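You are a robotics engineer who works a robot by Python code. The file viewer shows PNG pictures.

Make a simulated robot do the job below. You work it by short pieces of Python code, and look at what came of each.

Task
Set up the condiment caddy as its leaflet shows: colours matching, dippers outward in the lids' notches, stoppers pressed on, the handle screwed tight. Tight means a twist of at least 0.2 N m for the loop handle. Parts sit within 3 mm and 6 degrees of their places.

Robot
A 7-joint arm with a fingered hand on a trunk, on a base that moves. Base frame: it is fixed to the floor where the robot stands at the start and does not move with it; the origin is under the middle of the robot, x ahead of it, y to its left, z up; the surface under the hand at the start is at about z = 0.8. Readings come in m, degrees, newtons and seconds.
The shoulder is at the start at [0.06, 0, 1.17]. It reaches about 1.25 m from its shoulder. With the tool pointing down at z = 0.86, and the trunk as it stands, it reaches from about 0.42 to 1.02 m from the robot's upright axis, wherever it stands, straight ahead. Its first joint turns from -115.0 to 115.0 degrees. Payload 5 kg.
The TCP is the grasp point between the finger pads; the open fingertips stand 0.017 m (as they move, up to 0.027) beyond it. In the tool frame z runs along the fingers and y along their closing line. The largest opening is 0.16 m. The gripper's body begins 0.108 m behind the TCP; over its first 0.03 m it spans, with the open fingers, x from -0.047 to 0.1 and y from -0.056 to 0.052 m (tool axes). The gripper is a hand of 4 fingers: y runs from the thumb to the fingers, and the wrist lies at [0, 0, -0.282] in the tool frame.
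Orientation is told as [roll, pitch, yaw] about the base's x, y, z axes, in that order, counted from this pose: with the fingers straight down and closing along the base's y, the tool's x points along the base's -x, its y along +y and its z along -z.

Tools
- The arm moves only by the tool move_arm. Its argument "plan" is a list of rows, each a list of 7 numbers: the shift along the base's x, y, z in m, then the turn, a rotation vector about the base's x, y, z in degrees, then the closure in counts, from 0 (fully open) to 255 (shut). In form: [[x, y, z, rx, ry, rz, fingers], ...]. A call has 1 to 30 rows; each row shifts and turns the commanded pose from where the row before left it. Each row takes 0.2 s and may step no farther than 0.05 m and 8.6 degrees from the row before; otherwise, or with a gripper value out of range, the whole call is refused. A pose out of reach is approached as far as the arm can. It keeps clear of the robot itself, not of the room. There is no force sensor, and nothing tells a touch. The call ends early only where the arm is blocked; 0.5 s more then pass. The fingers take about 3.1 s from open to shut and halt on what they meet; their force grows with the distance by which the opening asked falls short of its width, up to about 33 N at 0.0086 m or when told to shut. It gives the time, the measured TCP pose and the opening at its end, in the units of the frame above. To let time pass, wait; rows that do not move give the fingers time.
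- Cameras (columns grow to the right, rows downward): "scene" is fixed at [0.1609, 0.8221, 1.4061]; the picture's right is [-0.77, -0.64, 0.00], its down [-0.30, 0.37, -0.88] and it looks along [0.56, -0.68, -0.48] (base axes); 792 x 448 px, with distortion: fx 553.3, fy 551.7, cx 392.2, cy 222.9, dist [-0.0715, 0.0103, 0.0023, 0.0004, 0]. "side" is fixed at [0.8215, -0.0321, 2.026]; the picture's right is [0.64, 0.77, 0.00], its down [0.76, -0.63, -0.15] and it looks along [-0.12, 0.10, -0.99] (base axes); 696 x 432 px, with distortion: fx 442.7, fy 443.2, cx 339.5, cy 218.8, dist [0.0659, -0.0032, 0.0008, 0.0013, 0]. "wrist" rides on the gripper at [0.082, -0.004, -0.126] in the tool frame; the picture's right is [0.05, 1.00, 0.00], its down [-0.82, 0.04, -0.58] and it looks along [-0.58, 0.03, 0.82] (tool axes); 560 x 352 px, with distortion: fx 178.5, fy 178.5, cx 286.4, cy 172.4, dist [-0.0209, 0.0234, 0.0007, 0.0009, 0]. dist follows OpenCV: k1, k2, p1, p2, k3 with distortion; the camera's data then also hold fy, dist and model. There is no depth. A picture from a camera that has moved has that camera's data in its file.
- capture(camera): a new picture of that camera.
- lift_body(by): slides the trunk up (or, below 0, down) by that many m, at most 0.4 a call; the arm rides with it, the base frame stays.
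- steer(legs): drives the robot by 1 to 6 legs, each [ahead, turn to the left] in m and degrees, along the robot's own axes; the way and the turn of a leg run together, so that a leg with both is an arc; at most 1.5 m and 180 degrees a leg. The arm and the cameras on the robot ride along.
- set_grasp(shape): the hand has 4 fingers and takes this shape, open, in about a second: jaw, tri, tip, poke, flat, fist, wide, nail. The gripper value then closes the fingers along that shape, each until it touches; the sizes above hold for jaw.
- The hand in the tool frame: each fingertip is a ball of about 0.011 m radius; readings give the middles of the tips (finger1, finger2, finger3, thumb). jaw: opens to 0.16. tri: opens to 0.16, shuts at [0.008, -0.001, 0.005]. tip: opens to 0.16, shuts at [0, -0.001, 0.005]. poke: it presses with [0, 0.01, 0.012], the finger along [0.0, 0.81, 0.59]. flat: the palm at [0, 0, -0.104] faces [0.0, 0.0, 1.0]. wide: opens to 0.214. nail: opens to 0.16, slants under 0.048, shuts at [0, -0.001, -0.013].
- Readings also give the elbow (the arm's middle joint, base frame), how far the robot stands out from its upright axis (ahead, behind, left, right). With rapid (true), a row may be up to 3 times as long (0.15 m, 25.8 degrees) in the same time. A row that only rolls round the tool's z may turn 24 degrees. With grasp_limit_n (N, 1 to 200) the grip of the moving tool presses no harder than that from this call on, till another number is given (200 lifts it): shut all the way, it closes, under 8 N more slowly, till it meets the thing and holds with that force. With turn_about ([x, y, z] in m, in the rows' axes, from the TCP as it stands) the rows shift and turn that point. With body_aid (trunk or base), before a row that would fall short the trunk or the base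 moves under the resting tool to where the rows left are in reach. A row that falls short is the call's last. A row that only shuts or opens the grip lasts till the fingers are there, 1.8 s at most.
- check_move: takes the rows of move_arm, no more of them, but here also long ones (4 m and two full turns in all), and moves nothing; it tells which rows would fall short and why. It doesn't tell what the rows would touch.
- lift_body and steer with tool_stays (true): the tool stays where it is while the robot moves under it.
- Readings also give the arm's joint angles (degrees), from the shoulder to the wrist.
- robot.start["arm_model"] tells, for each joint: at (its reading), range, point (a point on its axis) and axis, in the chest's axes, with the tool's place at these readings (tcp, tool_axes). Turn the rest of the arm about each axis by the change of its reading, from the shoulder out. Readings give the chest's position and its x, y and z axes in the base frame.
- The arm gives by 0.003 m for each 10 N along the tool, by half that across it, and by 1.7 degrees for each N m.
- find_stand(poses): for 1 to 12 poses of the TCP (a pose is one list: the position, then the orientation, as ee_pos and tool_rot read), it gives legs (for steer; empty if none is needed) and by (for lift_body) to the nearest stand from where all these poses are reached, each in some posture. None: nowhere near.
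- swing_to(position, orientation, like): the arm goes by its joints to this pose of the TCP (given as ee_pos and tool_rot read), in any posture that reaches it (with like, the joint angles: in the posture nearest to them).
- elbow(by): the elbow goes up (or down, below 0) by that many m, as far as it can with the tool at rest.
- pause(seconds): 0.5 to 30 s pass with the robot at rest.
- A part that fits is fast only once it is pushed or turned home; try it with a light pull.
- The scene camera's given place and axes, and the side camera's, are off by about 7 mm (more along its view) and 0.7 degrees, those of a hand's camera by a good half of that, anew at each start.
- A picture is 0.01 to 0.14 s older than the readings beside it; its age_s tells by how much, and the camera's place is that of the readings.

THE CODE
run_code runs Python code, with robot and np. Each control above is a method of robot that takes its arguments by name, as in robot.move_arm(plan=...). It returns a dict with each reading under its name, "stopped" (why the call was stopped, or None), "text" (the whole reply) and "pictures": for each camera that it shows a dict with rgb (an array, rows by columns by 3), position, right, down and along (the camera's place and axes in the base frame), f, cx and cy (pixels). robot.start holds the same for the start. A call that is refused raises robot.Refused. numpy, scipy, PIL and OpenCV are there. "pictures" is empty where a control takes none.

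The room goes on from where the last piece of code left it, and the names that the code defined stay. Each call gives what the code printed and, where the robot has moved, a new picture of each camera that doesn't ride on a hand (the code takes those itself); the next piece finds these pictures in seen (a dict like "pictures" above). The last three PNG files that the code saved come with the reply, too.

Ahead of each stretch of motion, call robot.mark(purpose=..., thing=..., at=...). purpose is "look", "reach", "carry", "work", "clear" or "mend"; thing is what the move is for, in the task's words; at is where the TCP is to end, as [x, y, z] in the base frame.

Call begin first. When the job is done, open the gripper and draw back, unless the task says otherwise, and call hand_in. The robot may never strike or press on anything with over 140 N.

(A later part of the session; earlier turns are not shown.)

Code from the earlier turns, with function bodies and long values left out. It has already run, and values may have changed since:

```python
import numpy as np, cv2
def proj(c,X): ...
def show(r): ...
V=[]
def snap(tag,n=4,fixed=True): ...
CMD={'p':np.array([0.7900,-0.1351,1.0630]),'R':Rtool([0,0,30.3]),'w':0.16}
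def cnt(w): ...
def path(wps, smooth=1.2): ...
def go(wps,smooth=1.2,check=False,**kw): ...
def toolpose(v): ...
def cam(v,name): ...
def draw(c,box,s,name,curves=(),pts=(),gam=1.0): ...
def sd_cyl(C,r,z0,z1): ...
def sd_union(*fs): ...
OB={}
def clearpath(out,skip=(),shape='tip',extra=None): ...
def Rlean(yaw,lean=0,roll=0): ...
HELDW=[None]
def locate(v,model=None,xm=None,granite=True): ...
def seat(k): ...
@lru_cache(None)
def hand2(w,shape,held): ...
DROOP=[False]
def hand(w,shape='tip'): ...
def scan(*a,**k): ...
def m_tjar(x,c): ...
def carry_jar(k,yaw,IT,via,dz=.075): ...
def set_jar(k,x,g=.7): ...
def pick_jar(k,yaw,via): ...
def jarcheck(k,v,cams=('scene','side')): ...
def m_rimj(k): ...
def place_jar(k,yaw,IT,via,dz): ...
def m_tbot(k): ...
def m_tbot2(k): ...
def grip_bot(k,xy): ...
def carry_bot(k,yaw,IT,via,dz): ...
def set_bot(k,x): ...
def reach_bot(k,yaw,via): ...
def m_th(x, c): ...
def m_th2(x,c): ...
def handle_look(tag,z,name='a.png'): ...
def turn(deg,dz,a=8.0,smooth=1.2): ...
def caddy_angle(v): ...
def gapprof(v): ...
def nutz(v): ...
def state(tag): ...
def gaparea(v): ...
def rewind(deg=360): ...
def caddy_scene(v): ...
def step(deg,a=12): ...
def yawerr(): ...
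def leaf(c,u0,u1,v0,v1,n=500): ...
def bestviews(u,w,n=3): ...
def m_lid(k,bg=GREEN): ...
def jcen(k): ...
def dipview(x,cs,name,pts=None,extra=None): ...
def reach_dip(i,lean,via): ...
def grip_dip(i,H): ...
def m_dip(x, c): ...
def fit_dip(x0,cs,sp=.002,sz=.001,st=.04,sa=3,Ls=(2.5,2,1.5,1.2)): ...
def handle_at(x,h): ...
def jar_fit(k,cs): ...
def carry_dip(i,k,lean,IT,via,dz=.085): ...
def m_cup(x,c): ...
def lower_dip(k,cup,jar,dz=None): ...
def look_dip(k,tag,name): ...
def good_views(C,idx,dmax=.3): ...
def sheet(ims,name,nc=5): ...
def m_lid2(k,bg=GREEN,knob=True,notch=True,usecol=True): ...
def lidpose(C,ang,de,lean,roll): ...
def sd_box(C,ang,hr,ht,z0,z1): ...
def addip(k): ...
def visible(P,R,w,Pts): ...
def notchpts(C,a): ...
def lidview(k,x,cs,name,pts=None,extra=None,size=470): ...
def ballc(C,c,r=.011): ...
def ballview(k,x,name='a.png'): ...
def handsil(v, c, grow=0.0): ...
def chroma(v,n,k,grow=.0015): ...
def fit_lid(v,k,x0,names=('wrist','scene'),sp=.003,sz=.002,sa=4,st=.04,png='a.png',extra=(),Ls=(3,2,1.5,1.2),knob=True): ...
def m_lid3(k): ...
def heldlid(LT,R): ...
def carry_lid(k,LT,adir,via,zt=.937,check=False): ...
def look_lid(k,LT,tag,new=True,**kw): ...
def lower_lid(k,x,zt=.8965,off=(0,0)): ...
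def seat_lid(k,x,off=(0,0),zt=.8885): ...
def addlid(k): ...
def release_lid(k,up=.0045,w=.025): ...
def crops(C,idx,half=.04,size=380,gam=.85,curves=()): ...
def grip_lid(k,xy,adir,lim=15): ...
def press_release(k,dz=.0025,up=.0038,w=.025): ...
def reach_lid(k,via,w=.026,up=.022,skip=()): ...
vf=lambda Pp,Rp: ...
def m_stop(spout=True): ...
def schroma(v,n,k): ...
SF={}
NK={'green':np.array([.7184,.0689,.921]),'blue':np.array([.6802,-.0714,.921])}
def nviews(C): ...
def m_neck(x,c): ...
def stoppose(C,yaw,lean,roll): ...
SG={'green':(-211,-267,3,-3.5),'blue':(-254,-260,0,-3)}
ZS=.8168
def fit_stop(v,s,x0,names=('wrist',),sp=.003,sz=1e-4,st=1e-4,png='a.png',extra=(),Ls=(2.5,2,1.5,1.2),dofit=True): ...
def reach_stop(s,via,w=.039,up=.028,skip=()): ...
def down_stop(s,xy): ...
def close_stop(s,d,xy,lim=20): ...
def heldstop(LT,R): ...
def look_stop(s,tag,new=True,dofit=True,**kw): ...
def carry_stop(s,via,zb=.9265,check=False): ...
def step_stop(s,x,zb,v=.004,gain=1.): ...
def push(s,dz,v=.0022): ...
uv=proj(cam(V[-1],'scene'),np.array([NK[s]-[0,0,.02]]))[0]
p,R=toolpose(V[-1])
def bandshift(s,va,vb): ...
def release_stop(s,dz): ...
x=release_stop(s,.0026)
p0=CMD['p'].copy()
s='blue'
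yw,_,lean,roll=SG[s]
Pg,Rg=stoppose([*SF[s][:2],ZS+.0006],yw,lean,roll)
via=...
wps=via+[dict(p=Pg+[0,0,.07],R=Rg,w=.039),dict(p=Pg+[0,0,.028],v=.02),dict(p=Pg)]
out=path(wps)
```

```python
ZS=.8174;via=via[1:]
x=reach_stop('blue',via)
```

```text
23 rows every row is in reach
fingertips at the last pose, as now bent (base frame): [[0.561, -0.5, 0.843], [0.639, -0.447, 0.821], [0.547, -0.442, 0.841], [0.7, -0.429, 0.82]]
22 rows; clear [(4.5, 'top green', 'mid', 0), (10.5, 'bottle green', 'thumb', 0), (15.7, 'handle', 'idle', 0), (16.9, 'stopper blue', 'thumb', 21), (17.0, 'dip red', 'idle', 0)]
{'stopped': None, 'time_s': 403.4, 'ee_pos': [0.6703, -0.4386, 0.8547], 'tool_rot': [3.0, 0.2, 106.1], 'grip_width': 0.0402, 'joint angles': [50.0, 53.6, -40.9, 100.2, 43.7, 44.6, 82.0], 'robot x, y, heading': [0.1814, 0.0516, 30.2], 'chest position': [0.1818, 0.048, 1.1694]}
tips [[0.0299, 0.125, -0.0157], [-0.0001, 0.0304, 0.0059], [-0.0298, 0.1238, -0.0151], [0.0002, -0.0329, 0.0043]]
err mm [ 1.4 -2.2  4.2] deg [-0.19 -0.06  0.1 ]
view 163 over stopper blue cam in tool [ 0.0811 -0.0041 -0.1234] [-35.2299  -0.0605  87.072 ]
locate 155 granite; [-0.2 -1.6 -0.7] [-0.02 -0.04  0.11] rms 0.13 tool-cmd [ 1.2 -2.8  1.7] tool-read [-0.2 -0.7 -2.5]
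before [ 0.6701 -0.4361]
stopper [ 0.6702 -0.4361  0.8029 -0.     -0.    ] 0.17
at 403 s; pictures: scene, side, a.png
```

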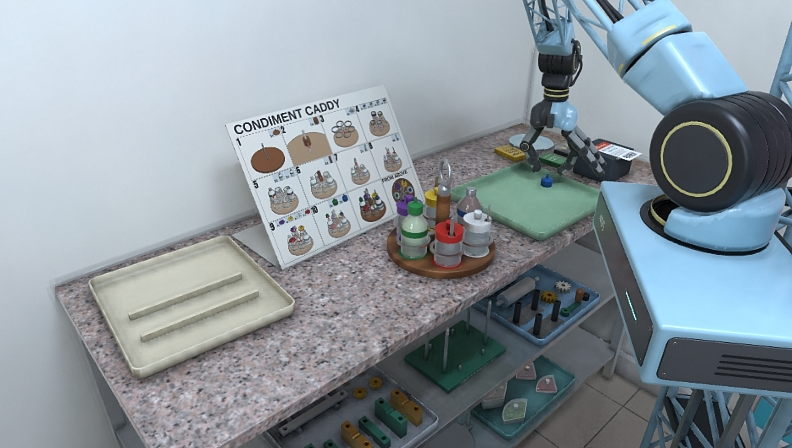

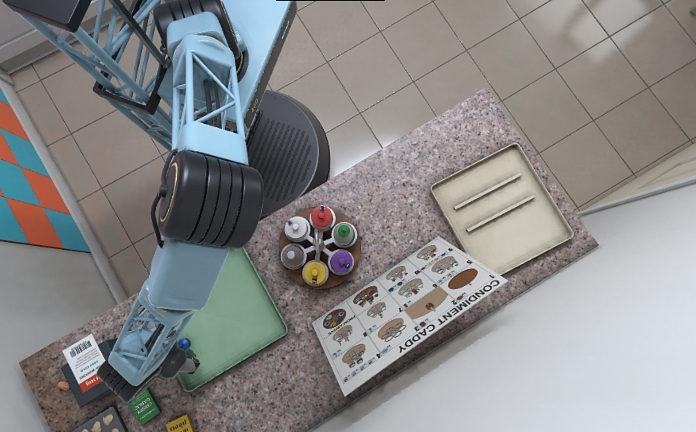

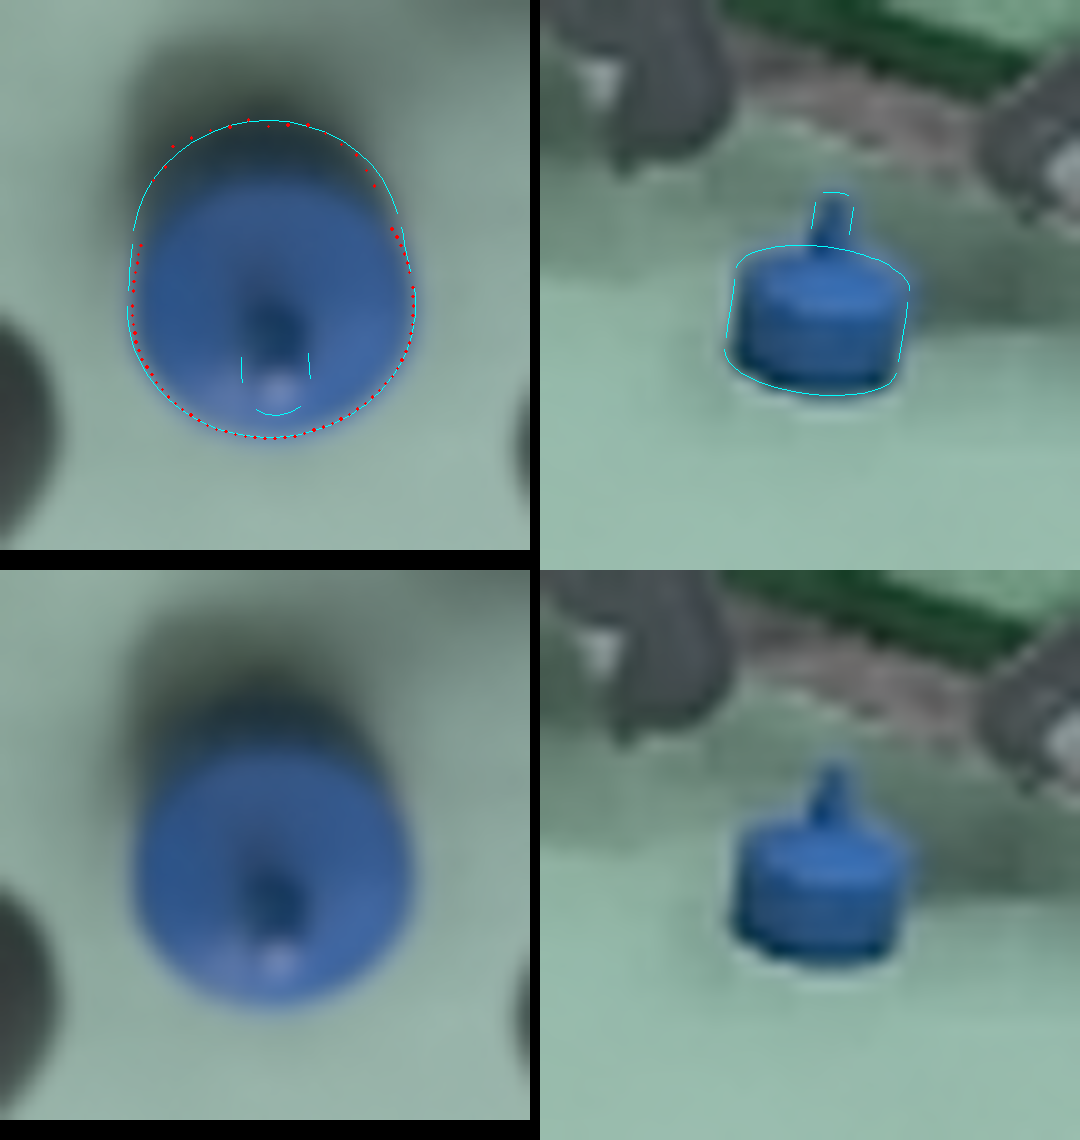

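```python
ZS=.818
x=down_stop(s,np.array([.6702,-.4361]))
```

```text
shift [-0.0011  0.0028 -0.0291]
{'stopped': None, 'time_s': 404.6, 'ee_pos': [0.6685, -0.4347, 0.8253], 'tool_rot': [3.0, 0.2, 106.1], 'grip_width': 0.0402, 'joint angles': [50.9, 55.5, -39.2, 100.3, 45.3, 42.4, 81.0], 'robot x, y, heading': [0.1814, 0.0516, 30.2], 'chest position': [0.182, 0.0479, 1.1694]}
tips [[0.0299, 0.125, -0.0157], [-0.0001, 0.0304, 0.0059], [-0.0298, 0.1238, -0.0151], [0.0002, -0.0329, 0.0043]]
err mm [ 0.7 -1.1  4. ] deg [-0.19 -0.06  0.1 ]
view 164 at stopper blue cam in tool [ 0.0825 -0.0039 -0.1247] [-35.2981   0.0063  87.0307]
locate 93 granite; [ 0.9 -1.2 -1.2] [-0.02 -0.07  0.08] rms 0.14 tool-cmd [ 1.7 -2.6  2.4] tool-read [ 0.9 -1.5 -1.6]
balls [[ 0.64   -0.4446  0.8194]
 [ 0.7009 -0.4273  0.8177]] pinch [ 0.6706 -0.4358  0.8187]
stopper [ 0.6698 -0.4354  0.8016 -0.     -0.    ] 0.15
at 405 s; pictures: scene, side, a.png
```

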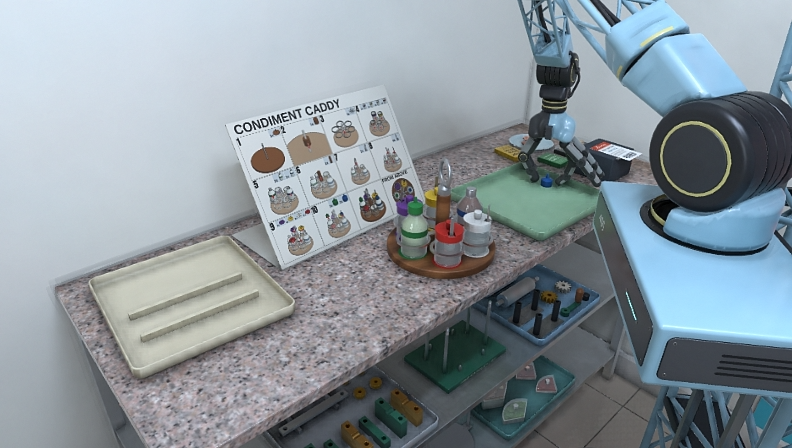

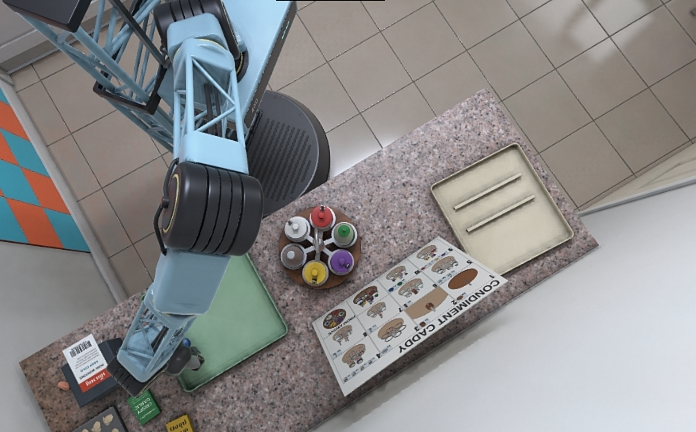

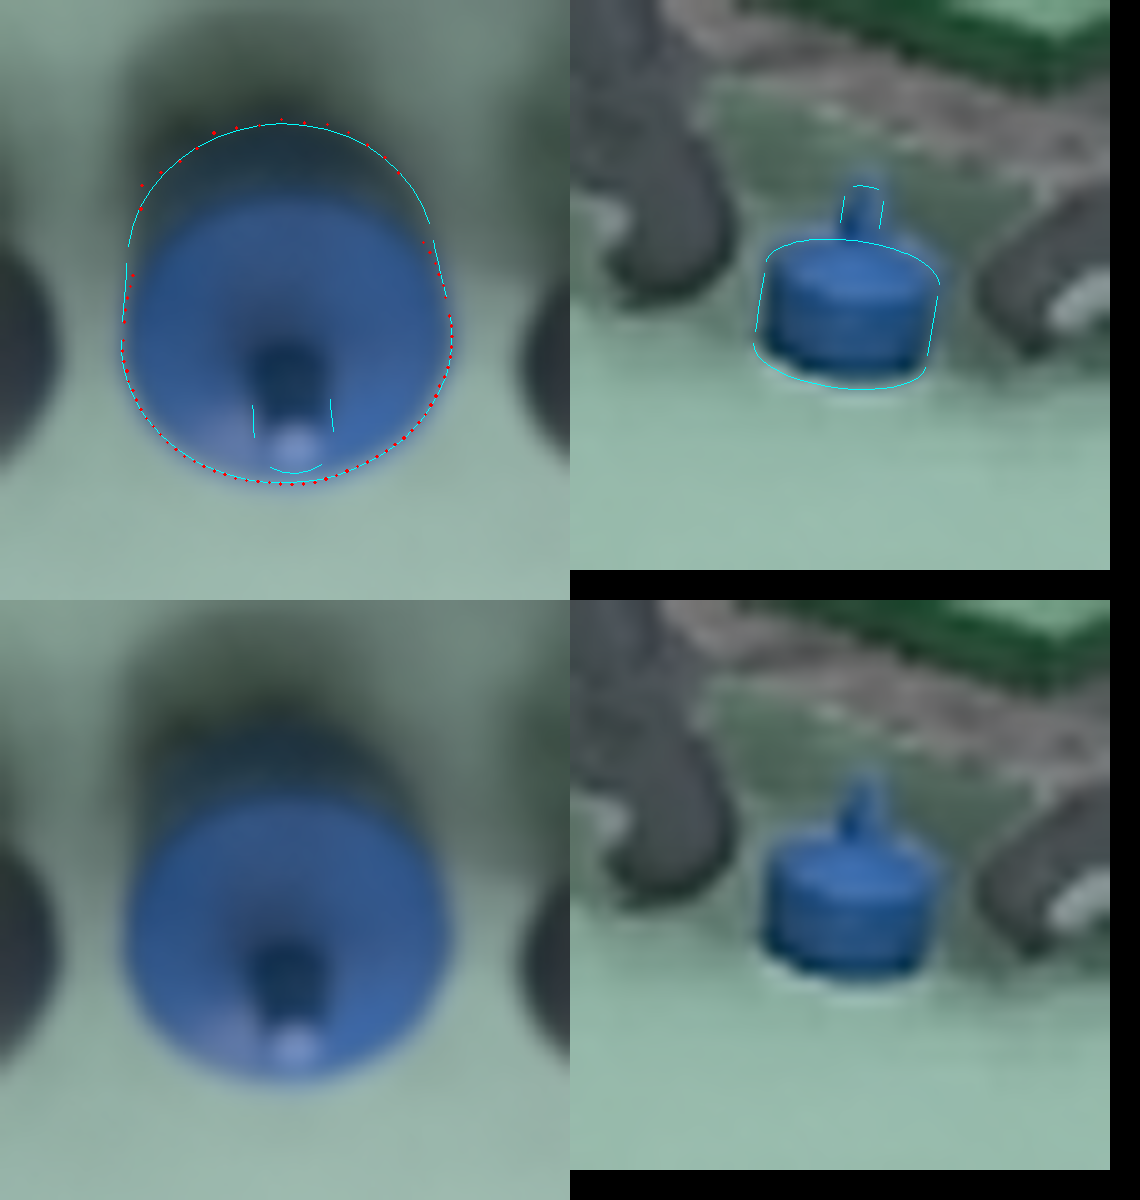

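```python
x,LT=close_stop(s,np.array([-.0003,0,0]),np.array([.6701,-.4359]))
```

```text
{'stopped': None, 'time_s': 406.9, 'ee_pos': [0.6683, -0.4348, 0.825], 'tool_rot': [3.0, 0.2, 106.1], 'grip_width': 0.0266, 'joint angles': [51.0, 55.5, -39.1, 100.3, 45.3, 42.3, 81.0], 'robot x, y, heading': [0.1814, 0.0516, 30.2], 'chest position': [0.1819, 0.048, 1.1694]}
tips [[0.0304, 0.0967, 0.0027], [-0.0007, 0.021, 0.0049], [-0.0304, 0.0979, 0.0035], [0.0001, -0.0247, 0.0045]]
view 165 stopper gripped blue cam in tool [ 0.0824 -0.0038 -0.1248] [-35.2635  -0.0367  87.0399]
locate 84 granite; [ 0.9 -1.3 -1.4] [-0.04 -0.09  0.09] rms 0.14 tool-cmd [ 1.7 -2.8  2. ] tool-read [ 0.9 -1.6 -1.7]
balls [[ 0.6486 -0.4416  0.8195]
 [ 0.6927 -0.4297  0.8176]]
stopper [ 0.6697 -0.4358  0.803   0.     -0.    ] 0.15
stopper in tool [-0.0005 -0.0017  0.0203] top-of-skirt point [-0.0005 -0.001   0.0053]
at 407 s; pictures: scene, side, a.png
```

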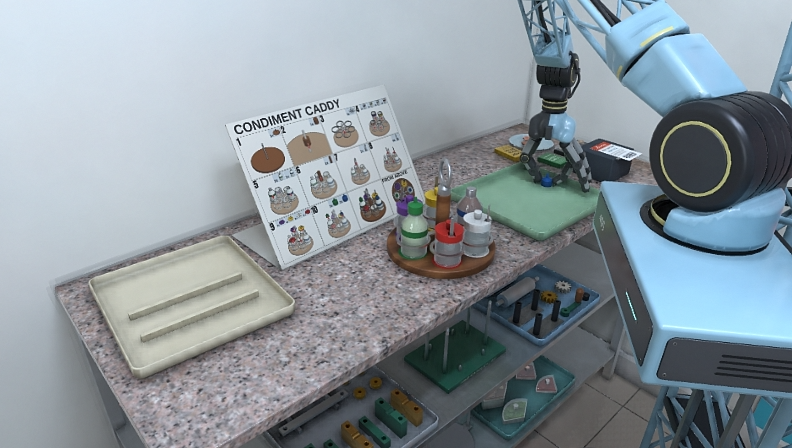

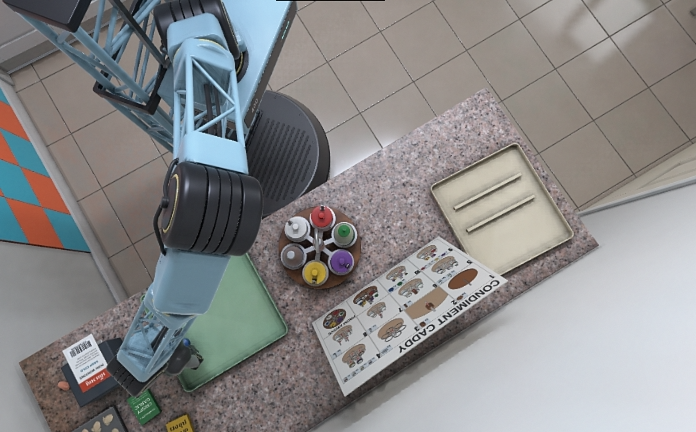

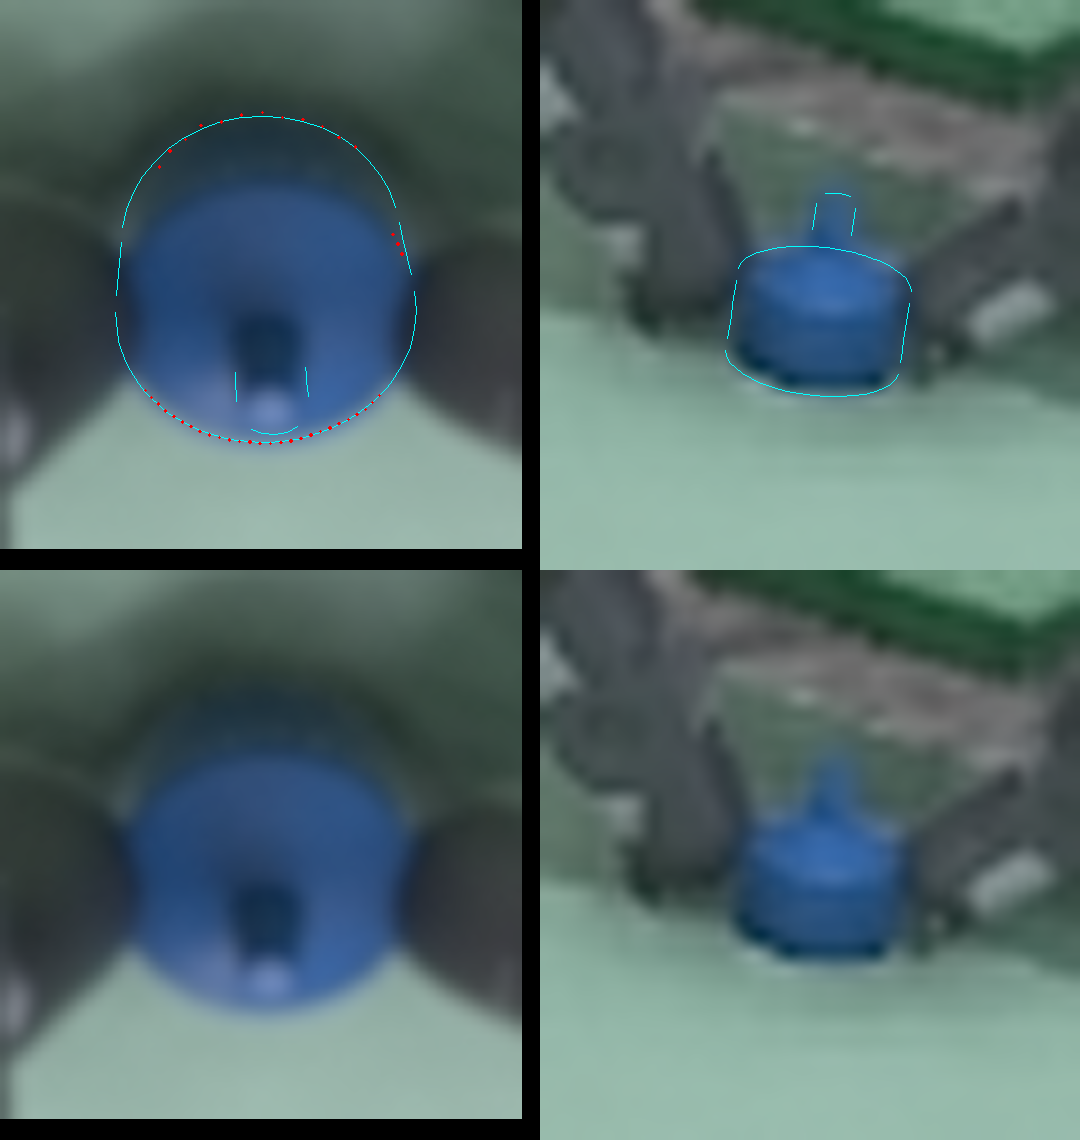

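```python
LT=np.array([-.0005,-.0017,.0200]);_,yp,lean,roll=SG[s];Rp=Rlean(yp,lean,roll);Pp=np.r_[NK[s][:2],.9078]-Rp@LT
robot.mark(purpose='carry',thing='blue stopper',at=Pp.tolist());p0=CMD['p'].copy()
via=[dict(p=p0+[0,0,.01],v=.005),dict(p=p0+[0,.008,.055],v=.025),dict(p=[.676,-.2,.975],R=Rlean(-258,0,-3))]
carry_stop(s,via,zb=.9325,check=True)
x=carry_stop(s,via,zb=.9325)
```

```text
17 [(8.5, 'bottle blue', 'held', 16), (10.8, 'rimR', 'idle', 0), (29.9, 'handle', 'thumb', 16), (39.9, 'dip white', 'idle', 16), (43.8, 'sleeve', 'thumb', 16)]
18 rows every row is in reach
fingertips at the last pose, as now bent (base frame): [[0.59, -0.12, 0.927], [0.659, -0.077, 0.921], [0.579, -0.061, 0.927], [0.704, -0.069, 0.92]]
17 rows; clear [(8.5, 'bottle blue', 'held', 16), (10.8, 'rimR', 'idle', 0), (29.9, 'handle', 'thumb', 16), (39.9, 'dip white', 'idle', 16), (43.8, 'sleeve', 'thumb', 16)]
{'stopped': None, 'time_s': 410.7, 'ee_pos': [0.681, -0.0731, 0.9548], 'tool_rot': [2.8, 0.1, 100.5], 'grip_width': 0.0262, 'joint angles': [3.7, 31.8, -52.8, 129.6, 38.6, 39.1, 115.1], 'robot x, y, heading': [0.1814, 0.0516, 30.2], 'chest position': [0.1819, 0.0482, 1.1694]}
tips [[0.0301, 0.0946, 0.0036], [-0.0007, 0.021, 0.0049], [-0.0305, 0.0941, 0.0049], [0.0001, -0.0251, 0.0034]]
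err mm [ 1.7 -1.4  3.2] deg [-0.06 -0.21  0.5 ]
view 166 stopper over blue cam in tool [ 0.0816 -0.0028 -0.125 ] [-35.1715  -0.0431  87.1105]
locate 56 granite; [ 0.3 -0.8 -0.8] [-0.01 -0.01 -0.06] rms 0.12 tool-cmd [ 1.  -2.1  2.3] tool-read [-0.7 -0.7 -0.9]
stopper [ 0.6815 -0.0734  0.934  -0.027  -0.0016] 0.28
by hand [ 0.681  -0.0732  0.9338] stopper-neck mm: fit [ 1.7 -2.3 13.5] hand [ 1.1 -2.1 13.3]
at 411 s; pictures: scene, side, a.png
```

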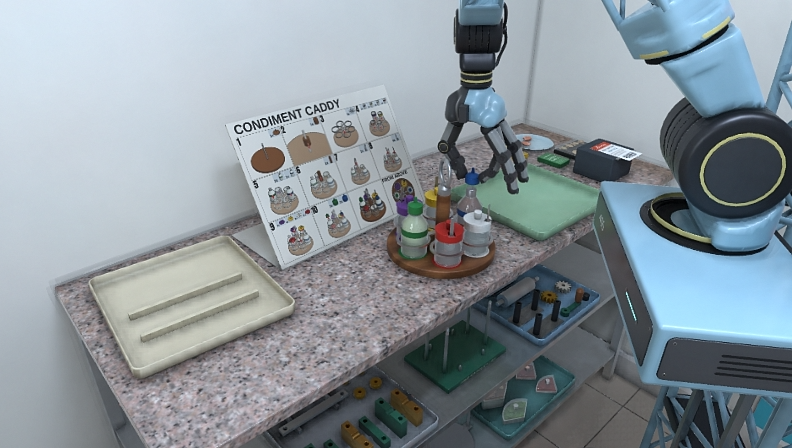

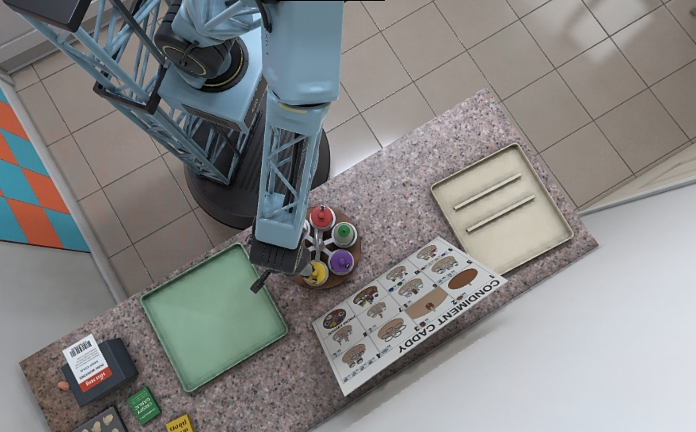

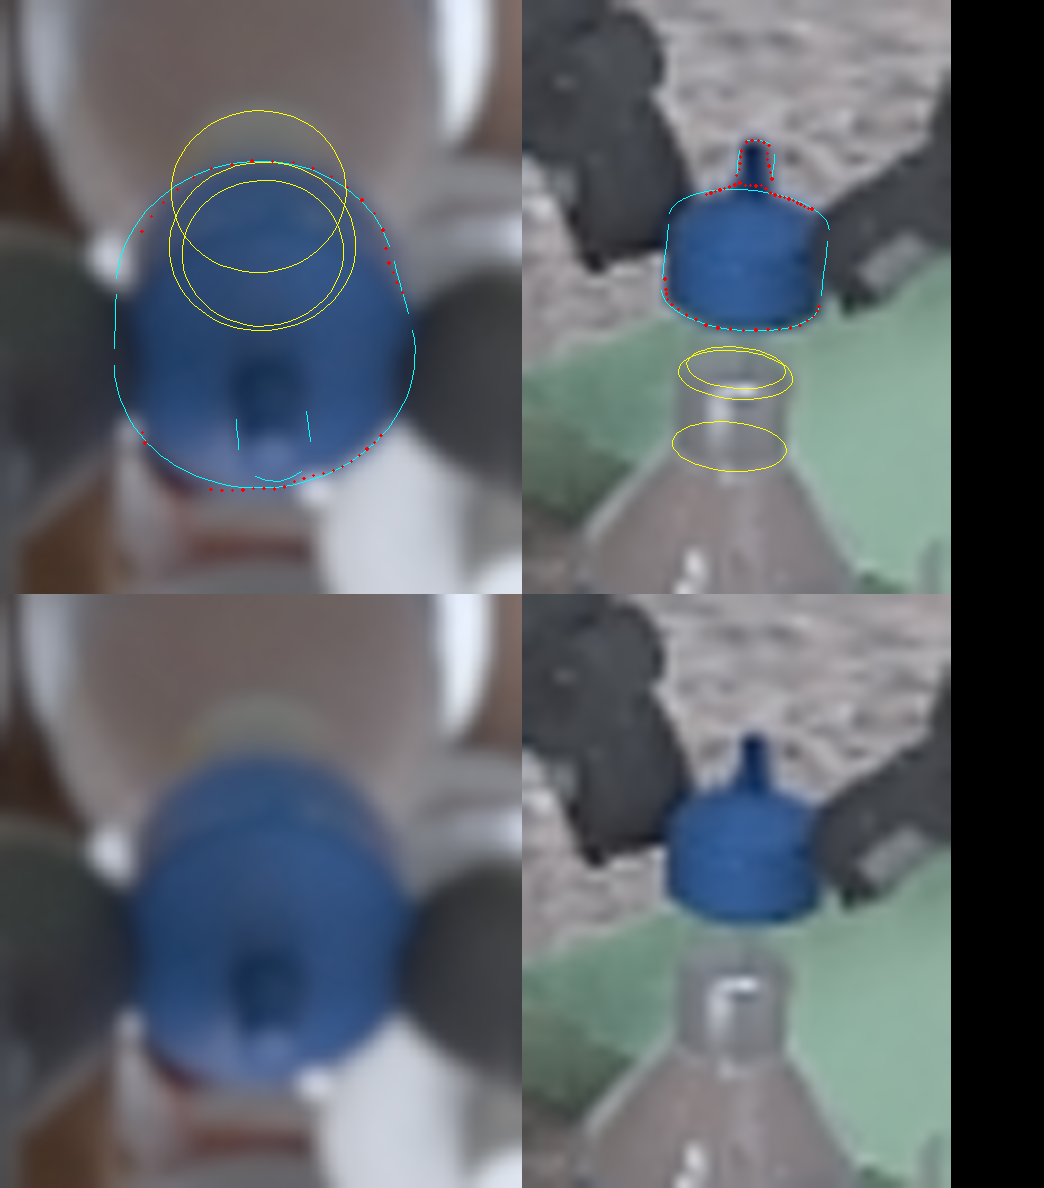

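```python
step_stop(s,np.array([.6811,-.0732,.9338]),.9228)
x=look_stop(s,'stopper low blue')
```

```text
shift [-0.0012  0.0021  0.    ] -0.01100000000000001
{'stopped': None, 'time_s': 411.9, 'ee_pos': [0.6793, -0.071, 0.9448], 'tool_rot': [2.8, 0.1, 100.5], 'grip_width': 0.0262, 'joint angles': [4.6, 32.5, -51.5, 130.0, 40.0, 37.9, 114.1], 'robot x, y, heading': [0.1814, 0.0516, 30.2], 'chest position': [0.1818, 0.0482, 1.1694]}
tips [[0.0301, 0.0946, 0.0036], [-0.0007, 0.021, 0.0049], [-0.0305, 0.0941, 0.0049], [0.0001, -0.0251, 0.0034]]
err mm [ 1.2 -1.4  4.2] deg [-0.06 -0.21  0.5 ]
view 167 stopper low blue cam in tool [ 0.0809 -0.003  -0.1241] [-35.2873  -0.0498  87.1845]
locate 55 granite; [ 0.3 -2.  -0.7] [-0.05 -0.04  0.03] rms 0.15 tool-cmd [ 0.6 -2.3  2.6] tool-read [-0.6 -0.9 -1.7]
stopper [ 0.6791 -0.0714  0.9232  0.025   0.0014] 0.29
by hand [ 0.6793 -0.0714  0.9231] stopper-neck mm: fit [-0.8 -0.3  2.7] hand [-0.6 -0.3  2.6]
at 412 s; pictures: scene, side, a.png
```

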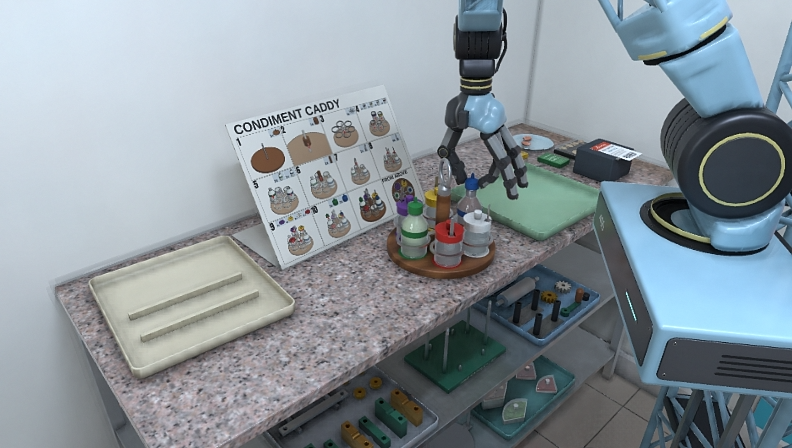

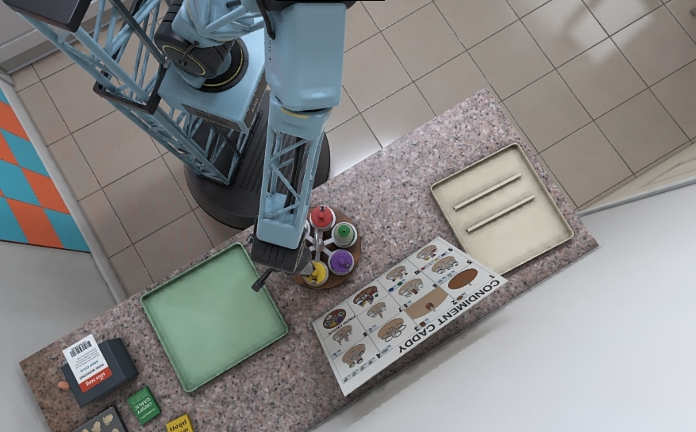

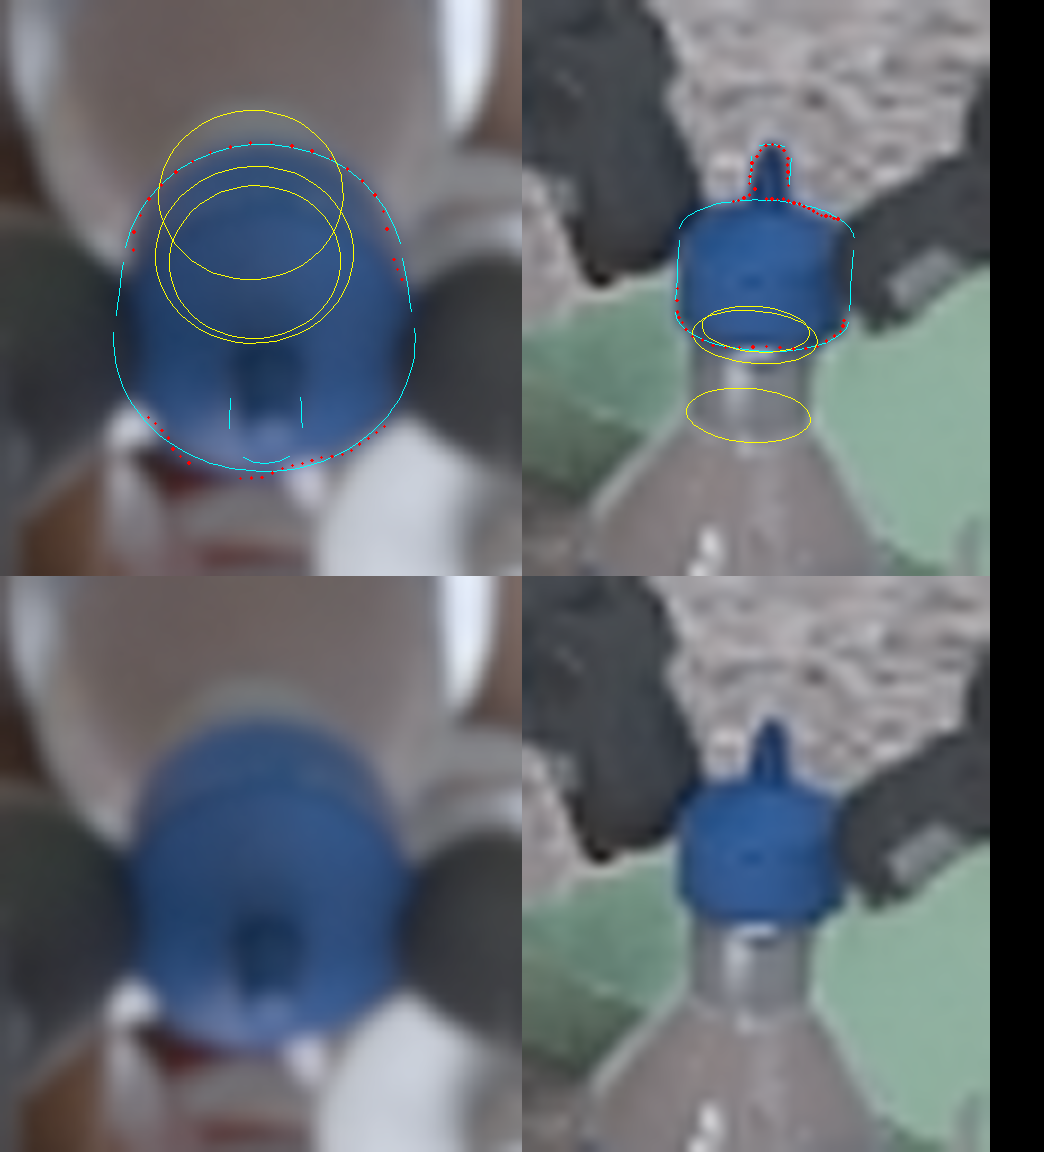

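```python
robot.mark(purpose='work',thing='blue stopper',at=(CMD['p']+[.0008,.0004,-.0092]).tolist())
step_stop(s,x,.914,v=.0025,gain=1)
x=look_stop(s,'blue stopper on neck');p,R=toolpose(V[-1]);print('give mm',round((p[2]-CMD['p'][2])*1e3,1),'stopper in tool',R.T@(x[:3]-p))
```

```text
shift [0.0008 0.0003 0.    ] -0.009235119599628971
{'stopped': None, 'time_s': 413.4, 'ee_pos': [0.6779, -0.0696, 0.9336], 'tool_rot': [2.8, 0.1, 100.5], 'grip_width': 0.0261, 'joint angles': [5.6, 33.3, -50.2, 130.2, 41.3, 37.0, 113.1], 'robot x, y, heading': [0.1814, 0.0516, 30.2], 'chest position': [0.1818, 0.0482, 1.1694]}
tips [[0.0301, 0.0946, 0.0036], [-0.0007, 0.021, 0.0049], [-0.0305, 0.0941, 0.0049], [0.0001, -0.0251, 0.0034]]
err mm [-1.  -0.3  2.3] deg [-0.06 -0.21  0.5 ]
view 168 blue stopper on neck cam in tool [ 0.0817 -0.0038 -0.1251] [-35.176   -0.0451  87.1255]
locate 51 granite; [ 0.7 -1.8  0.3] [ 0.01 -0.03 -0.01] rms 0.15 tool-cmd [-0.3 -1.8  2.4] tool-read [ 0.7 -1.5  0.1]
stopper [ 0.6794 -0.0707  0.9137  0.0015 -0.0041] 0.15
by hand [ 0.6792 -0.0706  0.9137] stopper-neck mm: fit [-0.5  0.4 -6.8] hand [-0.6  0.5 -6.8]
give mm 2.4 stopper in tool [-0.0003 -0.0018  0.02  ]
at 413 s; pictures: scene, side, a.png
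```

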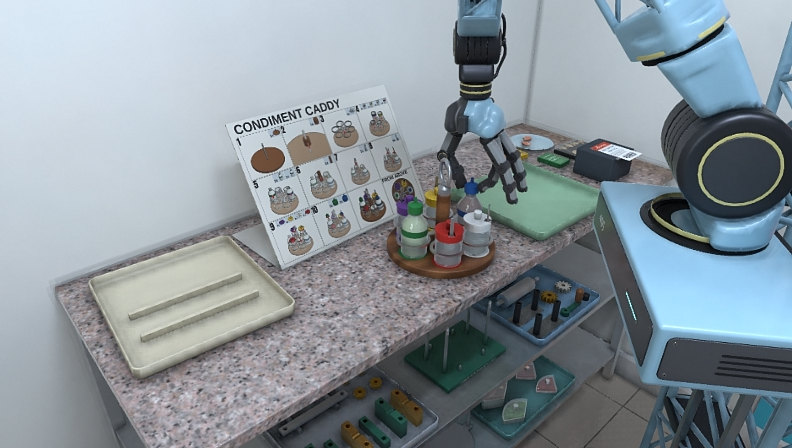

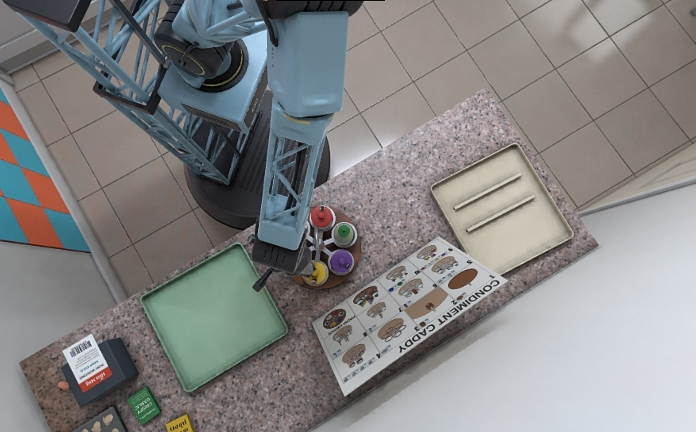

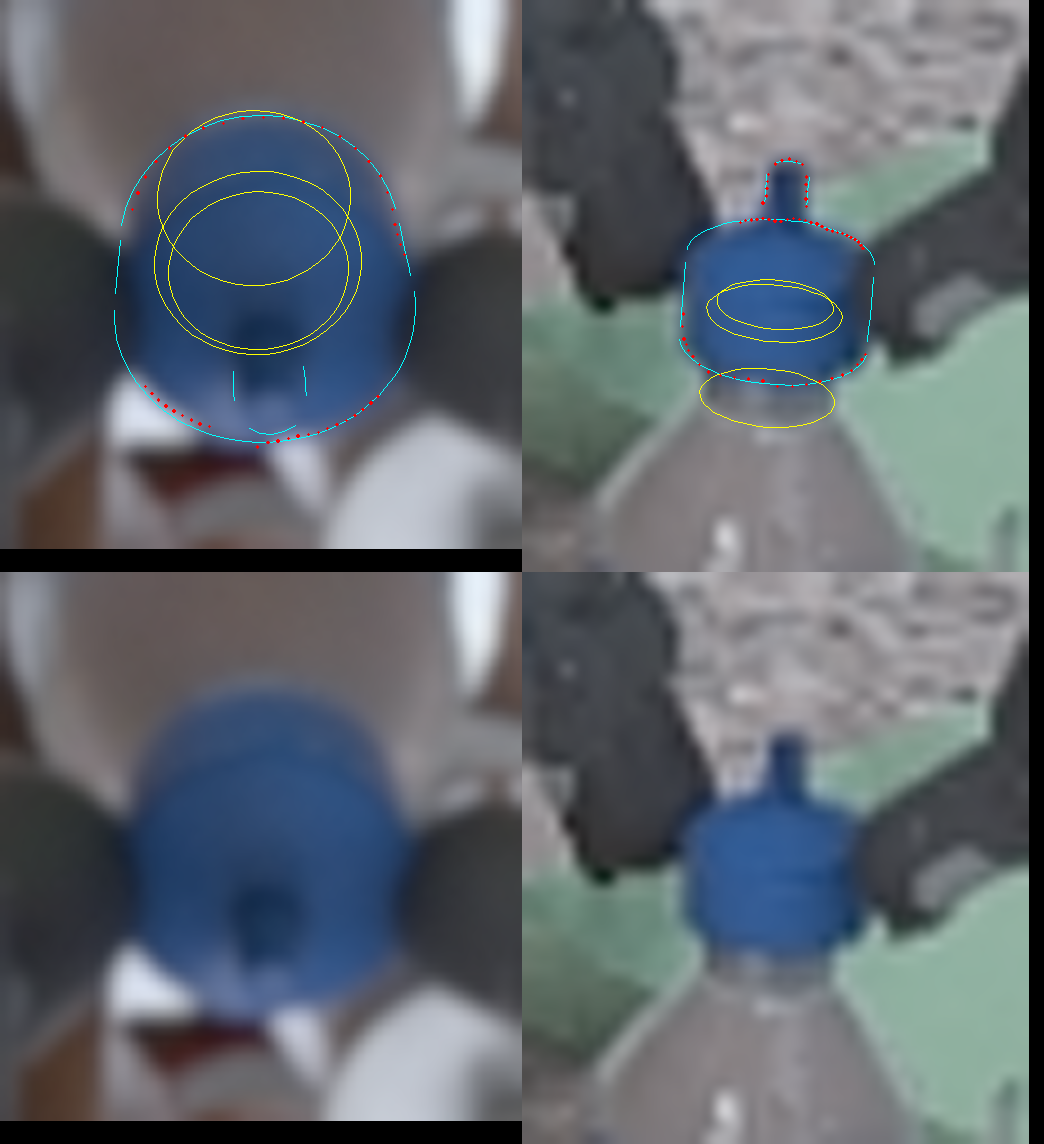

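```python
robot.mark(purpose='work',thing='blue stopper',at=(CMD['p']+[0,0,-.0142]).tolist())
go([dict(p=CMD['p']+[0,0,-.0142],v=.0022)],grasp_limit_n=28)
x=look_stop(s,'blue stopper pressed');p,R=toolpose(V[-1]);print('give mm',round((p[2]-CMD['p'][2])*1e3,1),'stopper in tool',R.T@(x[:3]-p))
```

```text
{'stopped': None, 'time_s': 415.3, 'ee_pos': [0.6797, -0.0699, 0.9276], 'tool_rot': [2.7, 0.1, 100.3], 'grip_width': 0.0272, 'joint angles': [6.5, 34.1, -49.1, 130.1, 42.5, 36.3, 112.4], 'robot x, y, heading': [0.1814, 0.0516, 30.2], 'chest position': [0.1804, 0.0495, 1.1691]}
tips [[0.0301, 0.0946, 0.0036], [-0.0001, 0.0218, 0.0058], [-0.0299, 0.0954, 0.0053], [-0.0003, -0.0234, 0.002]]
err mm [ 0.8 -0.6 10.5] deg [-0.05 -0.31  0.3 ]
view 169 blue stopper pressed cam in tool [ 0.0826 -0.0037 -0.124 ] [-35.2205  -0.068   87.005 ]
locate 51 granite; [ 0.4 -0.6  0.1] [-0.01 -0.01 -0.  ] rms 0.13 tool-cmd [ 1.1 -1.9  9.4] tool-read [ 0.3 -1.3 -1.1]
stopper [ 0.6795 -0.071   0.9083 -0.0021  0.0038] 0.21
by hand [ 0.6807 -0.0706  0.9065] stopper-neck mm: fit [ -0.4   0.1 -12.2] hand [  0.8   0.5 -14. ]
give mm 9.4 stopper in tool [-0.0004 -0.0004  0.0182]
at 415 s; pictures: scene, side, a.png
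```

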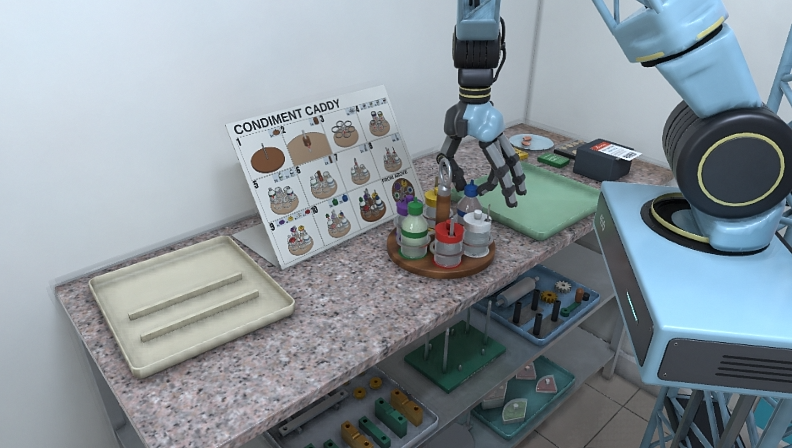

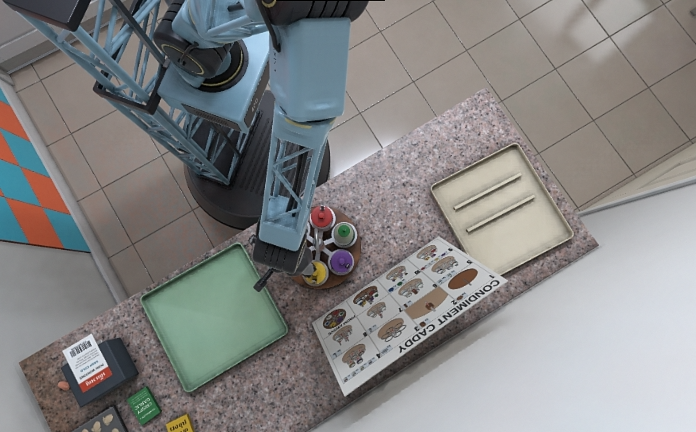

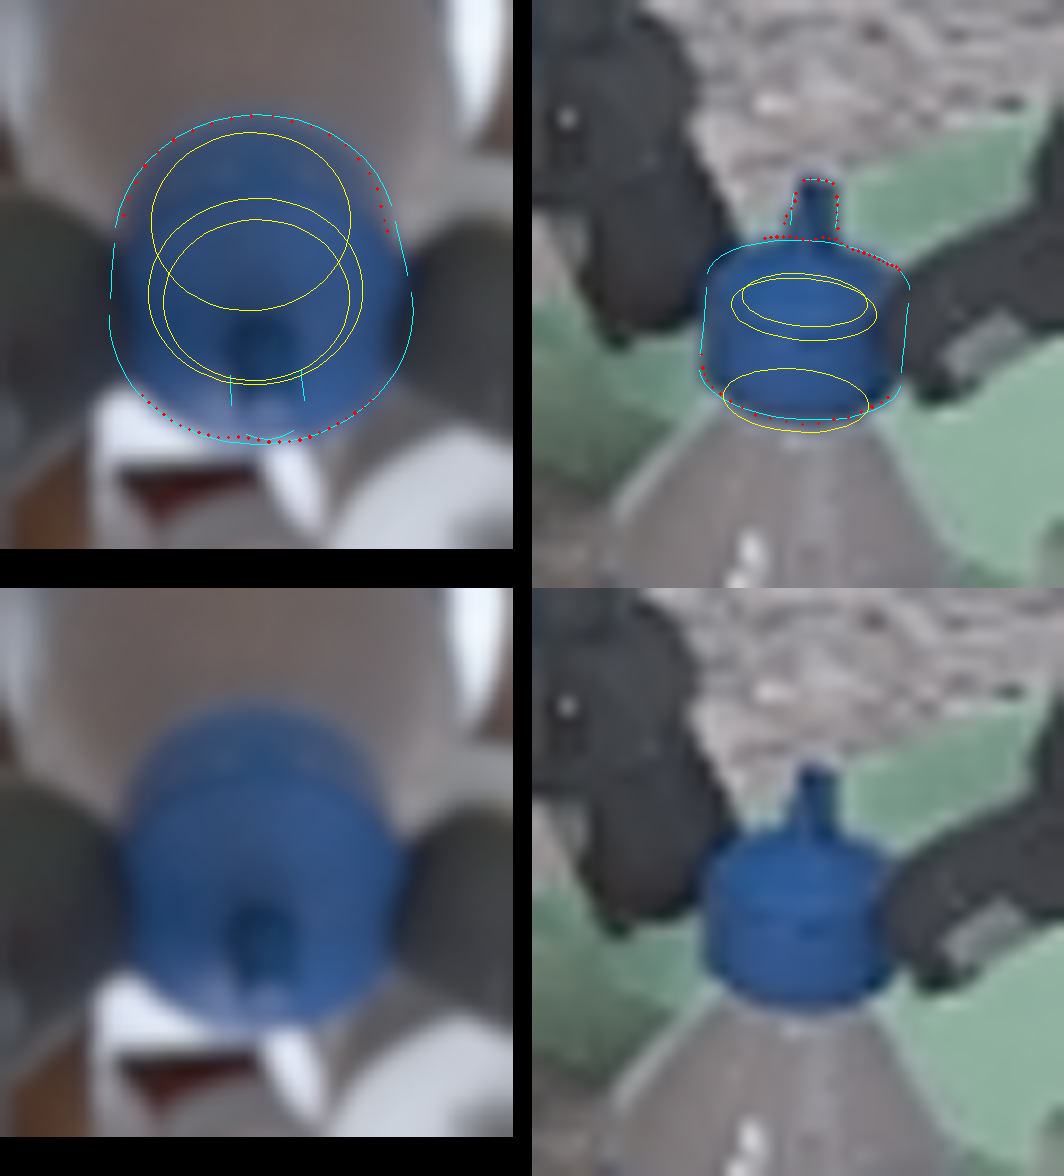

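```python
p0=CMD['p'].copy()
robot.mark(purpose='work',thing='blue stopper',at=(p0+[0,0,.0112]).tolist())
go([dict(p=p0+[0,0,.0075],v=.004),dict(p=p0+[0,0,.0112],v=.002)],grasp_limit_n=20)
x=look_stop(s,'blue stopper pulled');p,R=toolpose(V[-1]);print('give mm',round((p[2]-CMD['p'][2])*1e3,1),'stopper in tool',R.T@(x[:3]-p))
for ref in (167,168,169):
    try: print(ref,bandshift(s,V[ref],V[-1]))
    except Exception as e: print(ref,e)
from PIL import Image
uv=proj(cam(V[-1],'scene'),np.array([[*NK[s][:2],.895]]))[0];u,w=int(uv[0]),int(uv[1])
ims=[cv2.resize(cam(V[i],'scene')['img'][w-32:w+28,u-22:u+22],None,fx=10,fy=10,interpolation=cv2.INTER_CUBIC) for i in (168,169,len(V)-1)]
Image.fromarray(np.hstack(ims).astype(np.uint8)).save('b.png')
```

```text
{'stopped': None, 'time_s': 416.6, 'ee_pos': [0.6794, -0.0711, 0.9312], 'tool_rot': [2.8, 0.0, 100.4], 'grip_width': 0.0259, 'joint angles': [5.9, 33.6, -49.7, 130.1, 41.8, 36.8, 112.8], 'robot x, y, heading': [0.1814, 0.0516, 30.2], 'chest position': [0.1825, 0.0492, 1.1694]}
tips [[0.0301, 0.0946, 0.0036], [0.0001, 0.0208, 0.0057], [-0.0299, 0.0954, 0.0053], [0.0003, -0.0253, 0.0026]]
err mm [ 0.5 -1.8  2.9] deg [ 0.04 -0.2   0.4 ]
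view 170 blue stopper pulled cam in tool [ 0.0817 -0.0039 -0.1247] [-35.1254  -0.0279  87.0733]
locate 51 granite; [ 0.3 -0.2 -0.2] [ 0.   -0.05  0.03] rms 0.15 tool-cmd [ 0.8 -1.9  2.1] tool-read [ 0.3 -0.1 -0.7]
stopper [ 0.6798 -0.071   0.91   -0.0009  0.0128] 0.28
by hand [ 0.6804 -0.0706  0.9104] stopper-neck mm: fit [ -0.1   0.1 -10.5] hand [  0.5   0.5 -10.1]
give mm 2.1 stopper in tool [-0.0002 -0.0011  0.0204]
167 (array([ 0.057 , -0.0411]), 0.987789098574173)
168 (array([ 0.0222, -0.0738]), 0.9875983293566624)
169 (array([ 0.079 , -0.0893]), 0.9883184259438379)
at 417 s; pictures: scene, side, a.png, b.png
```

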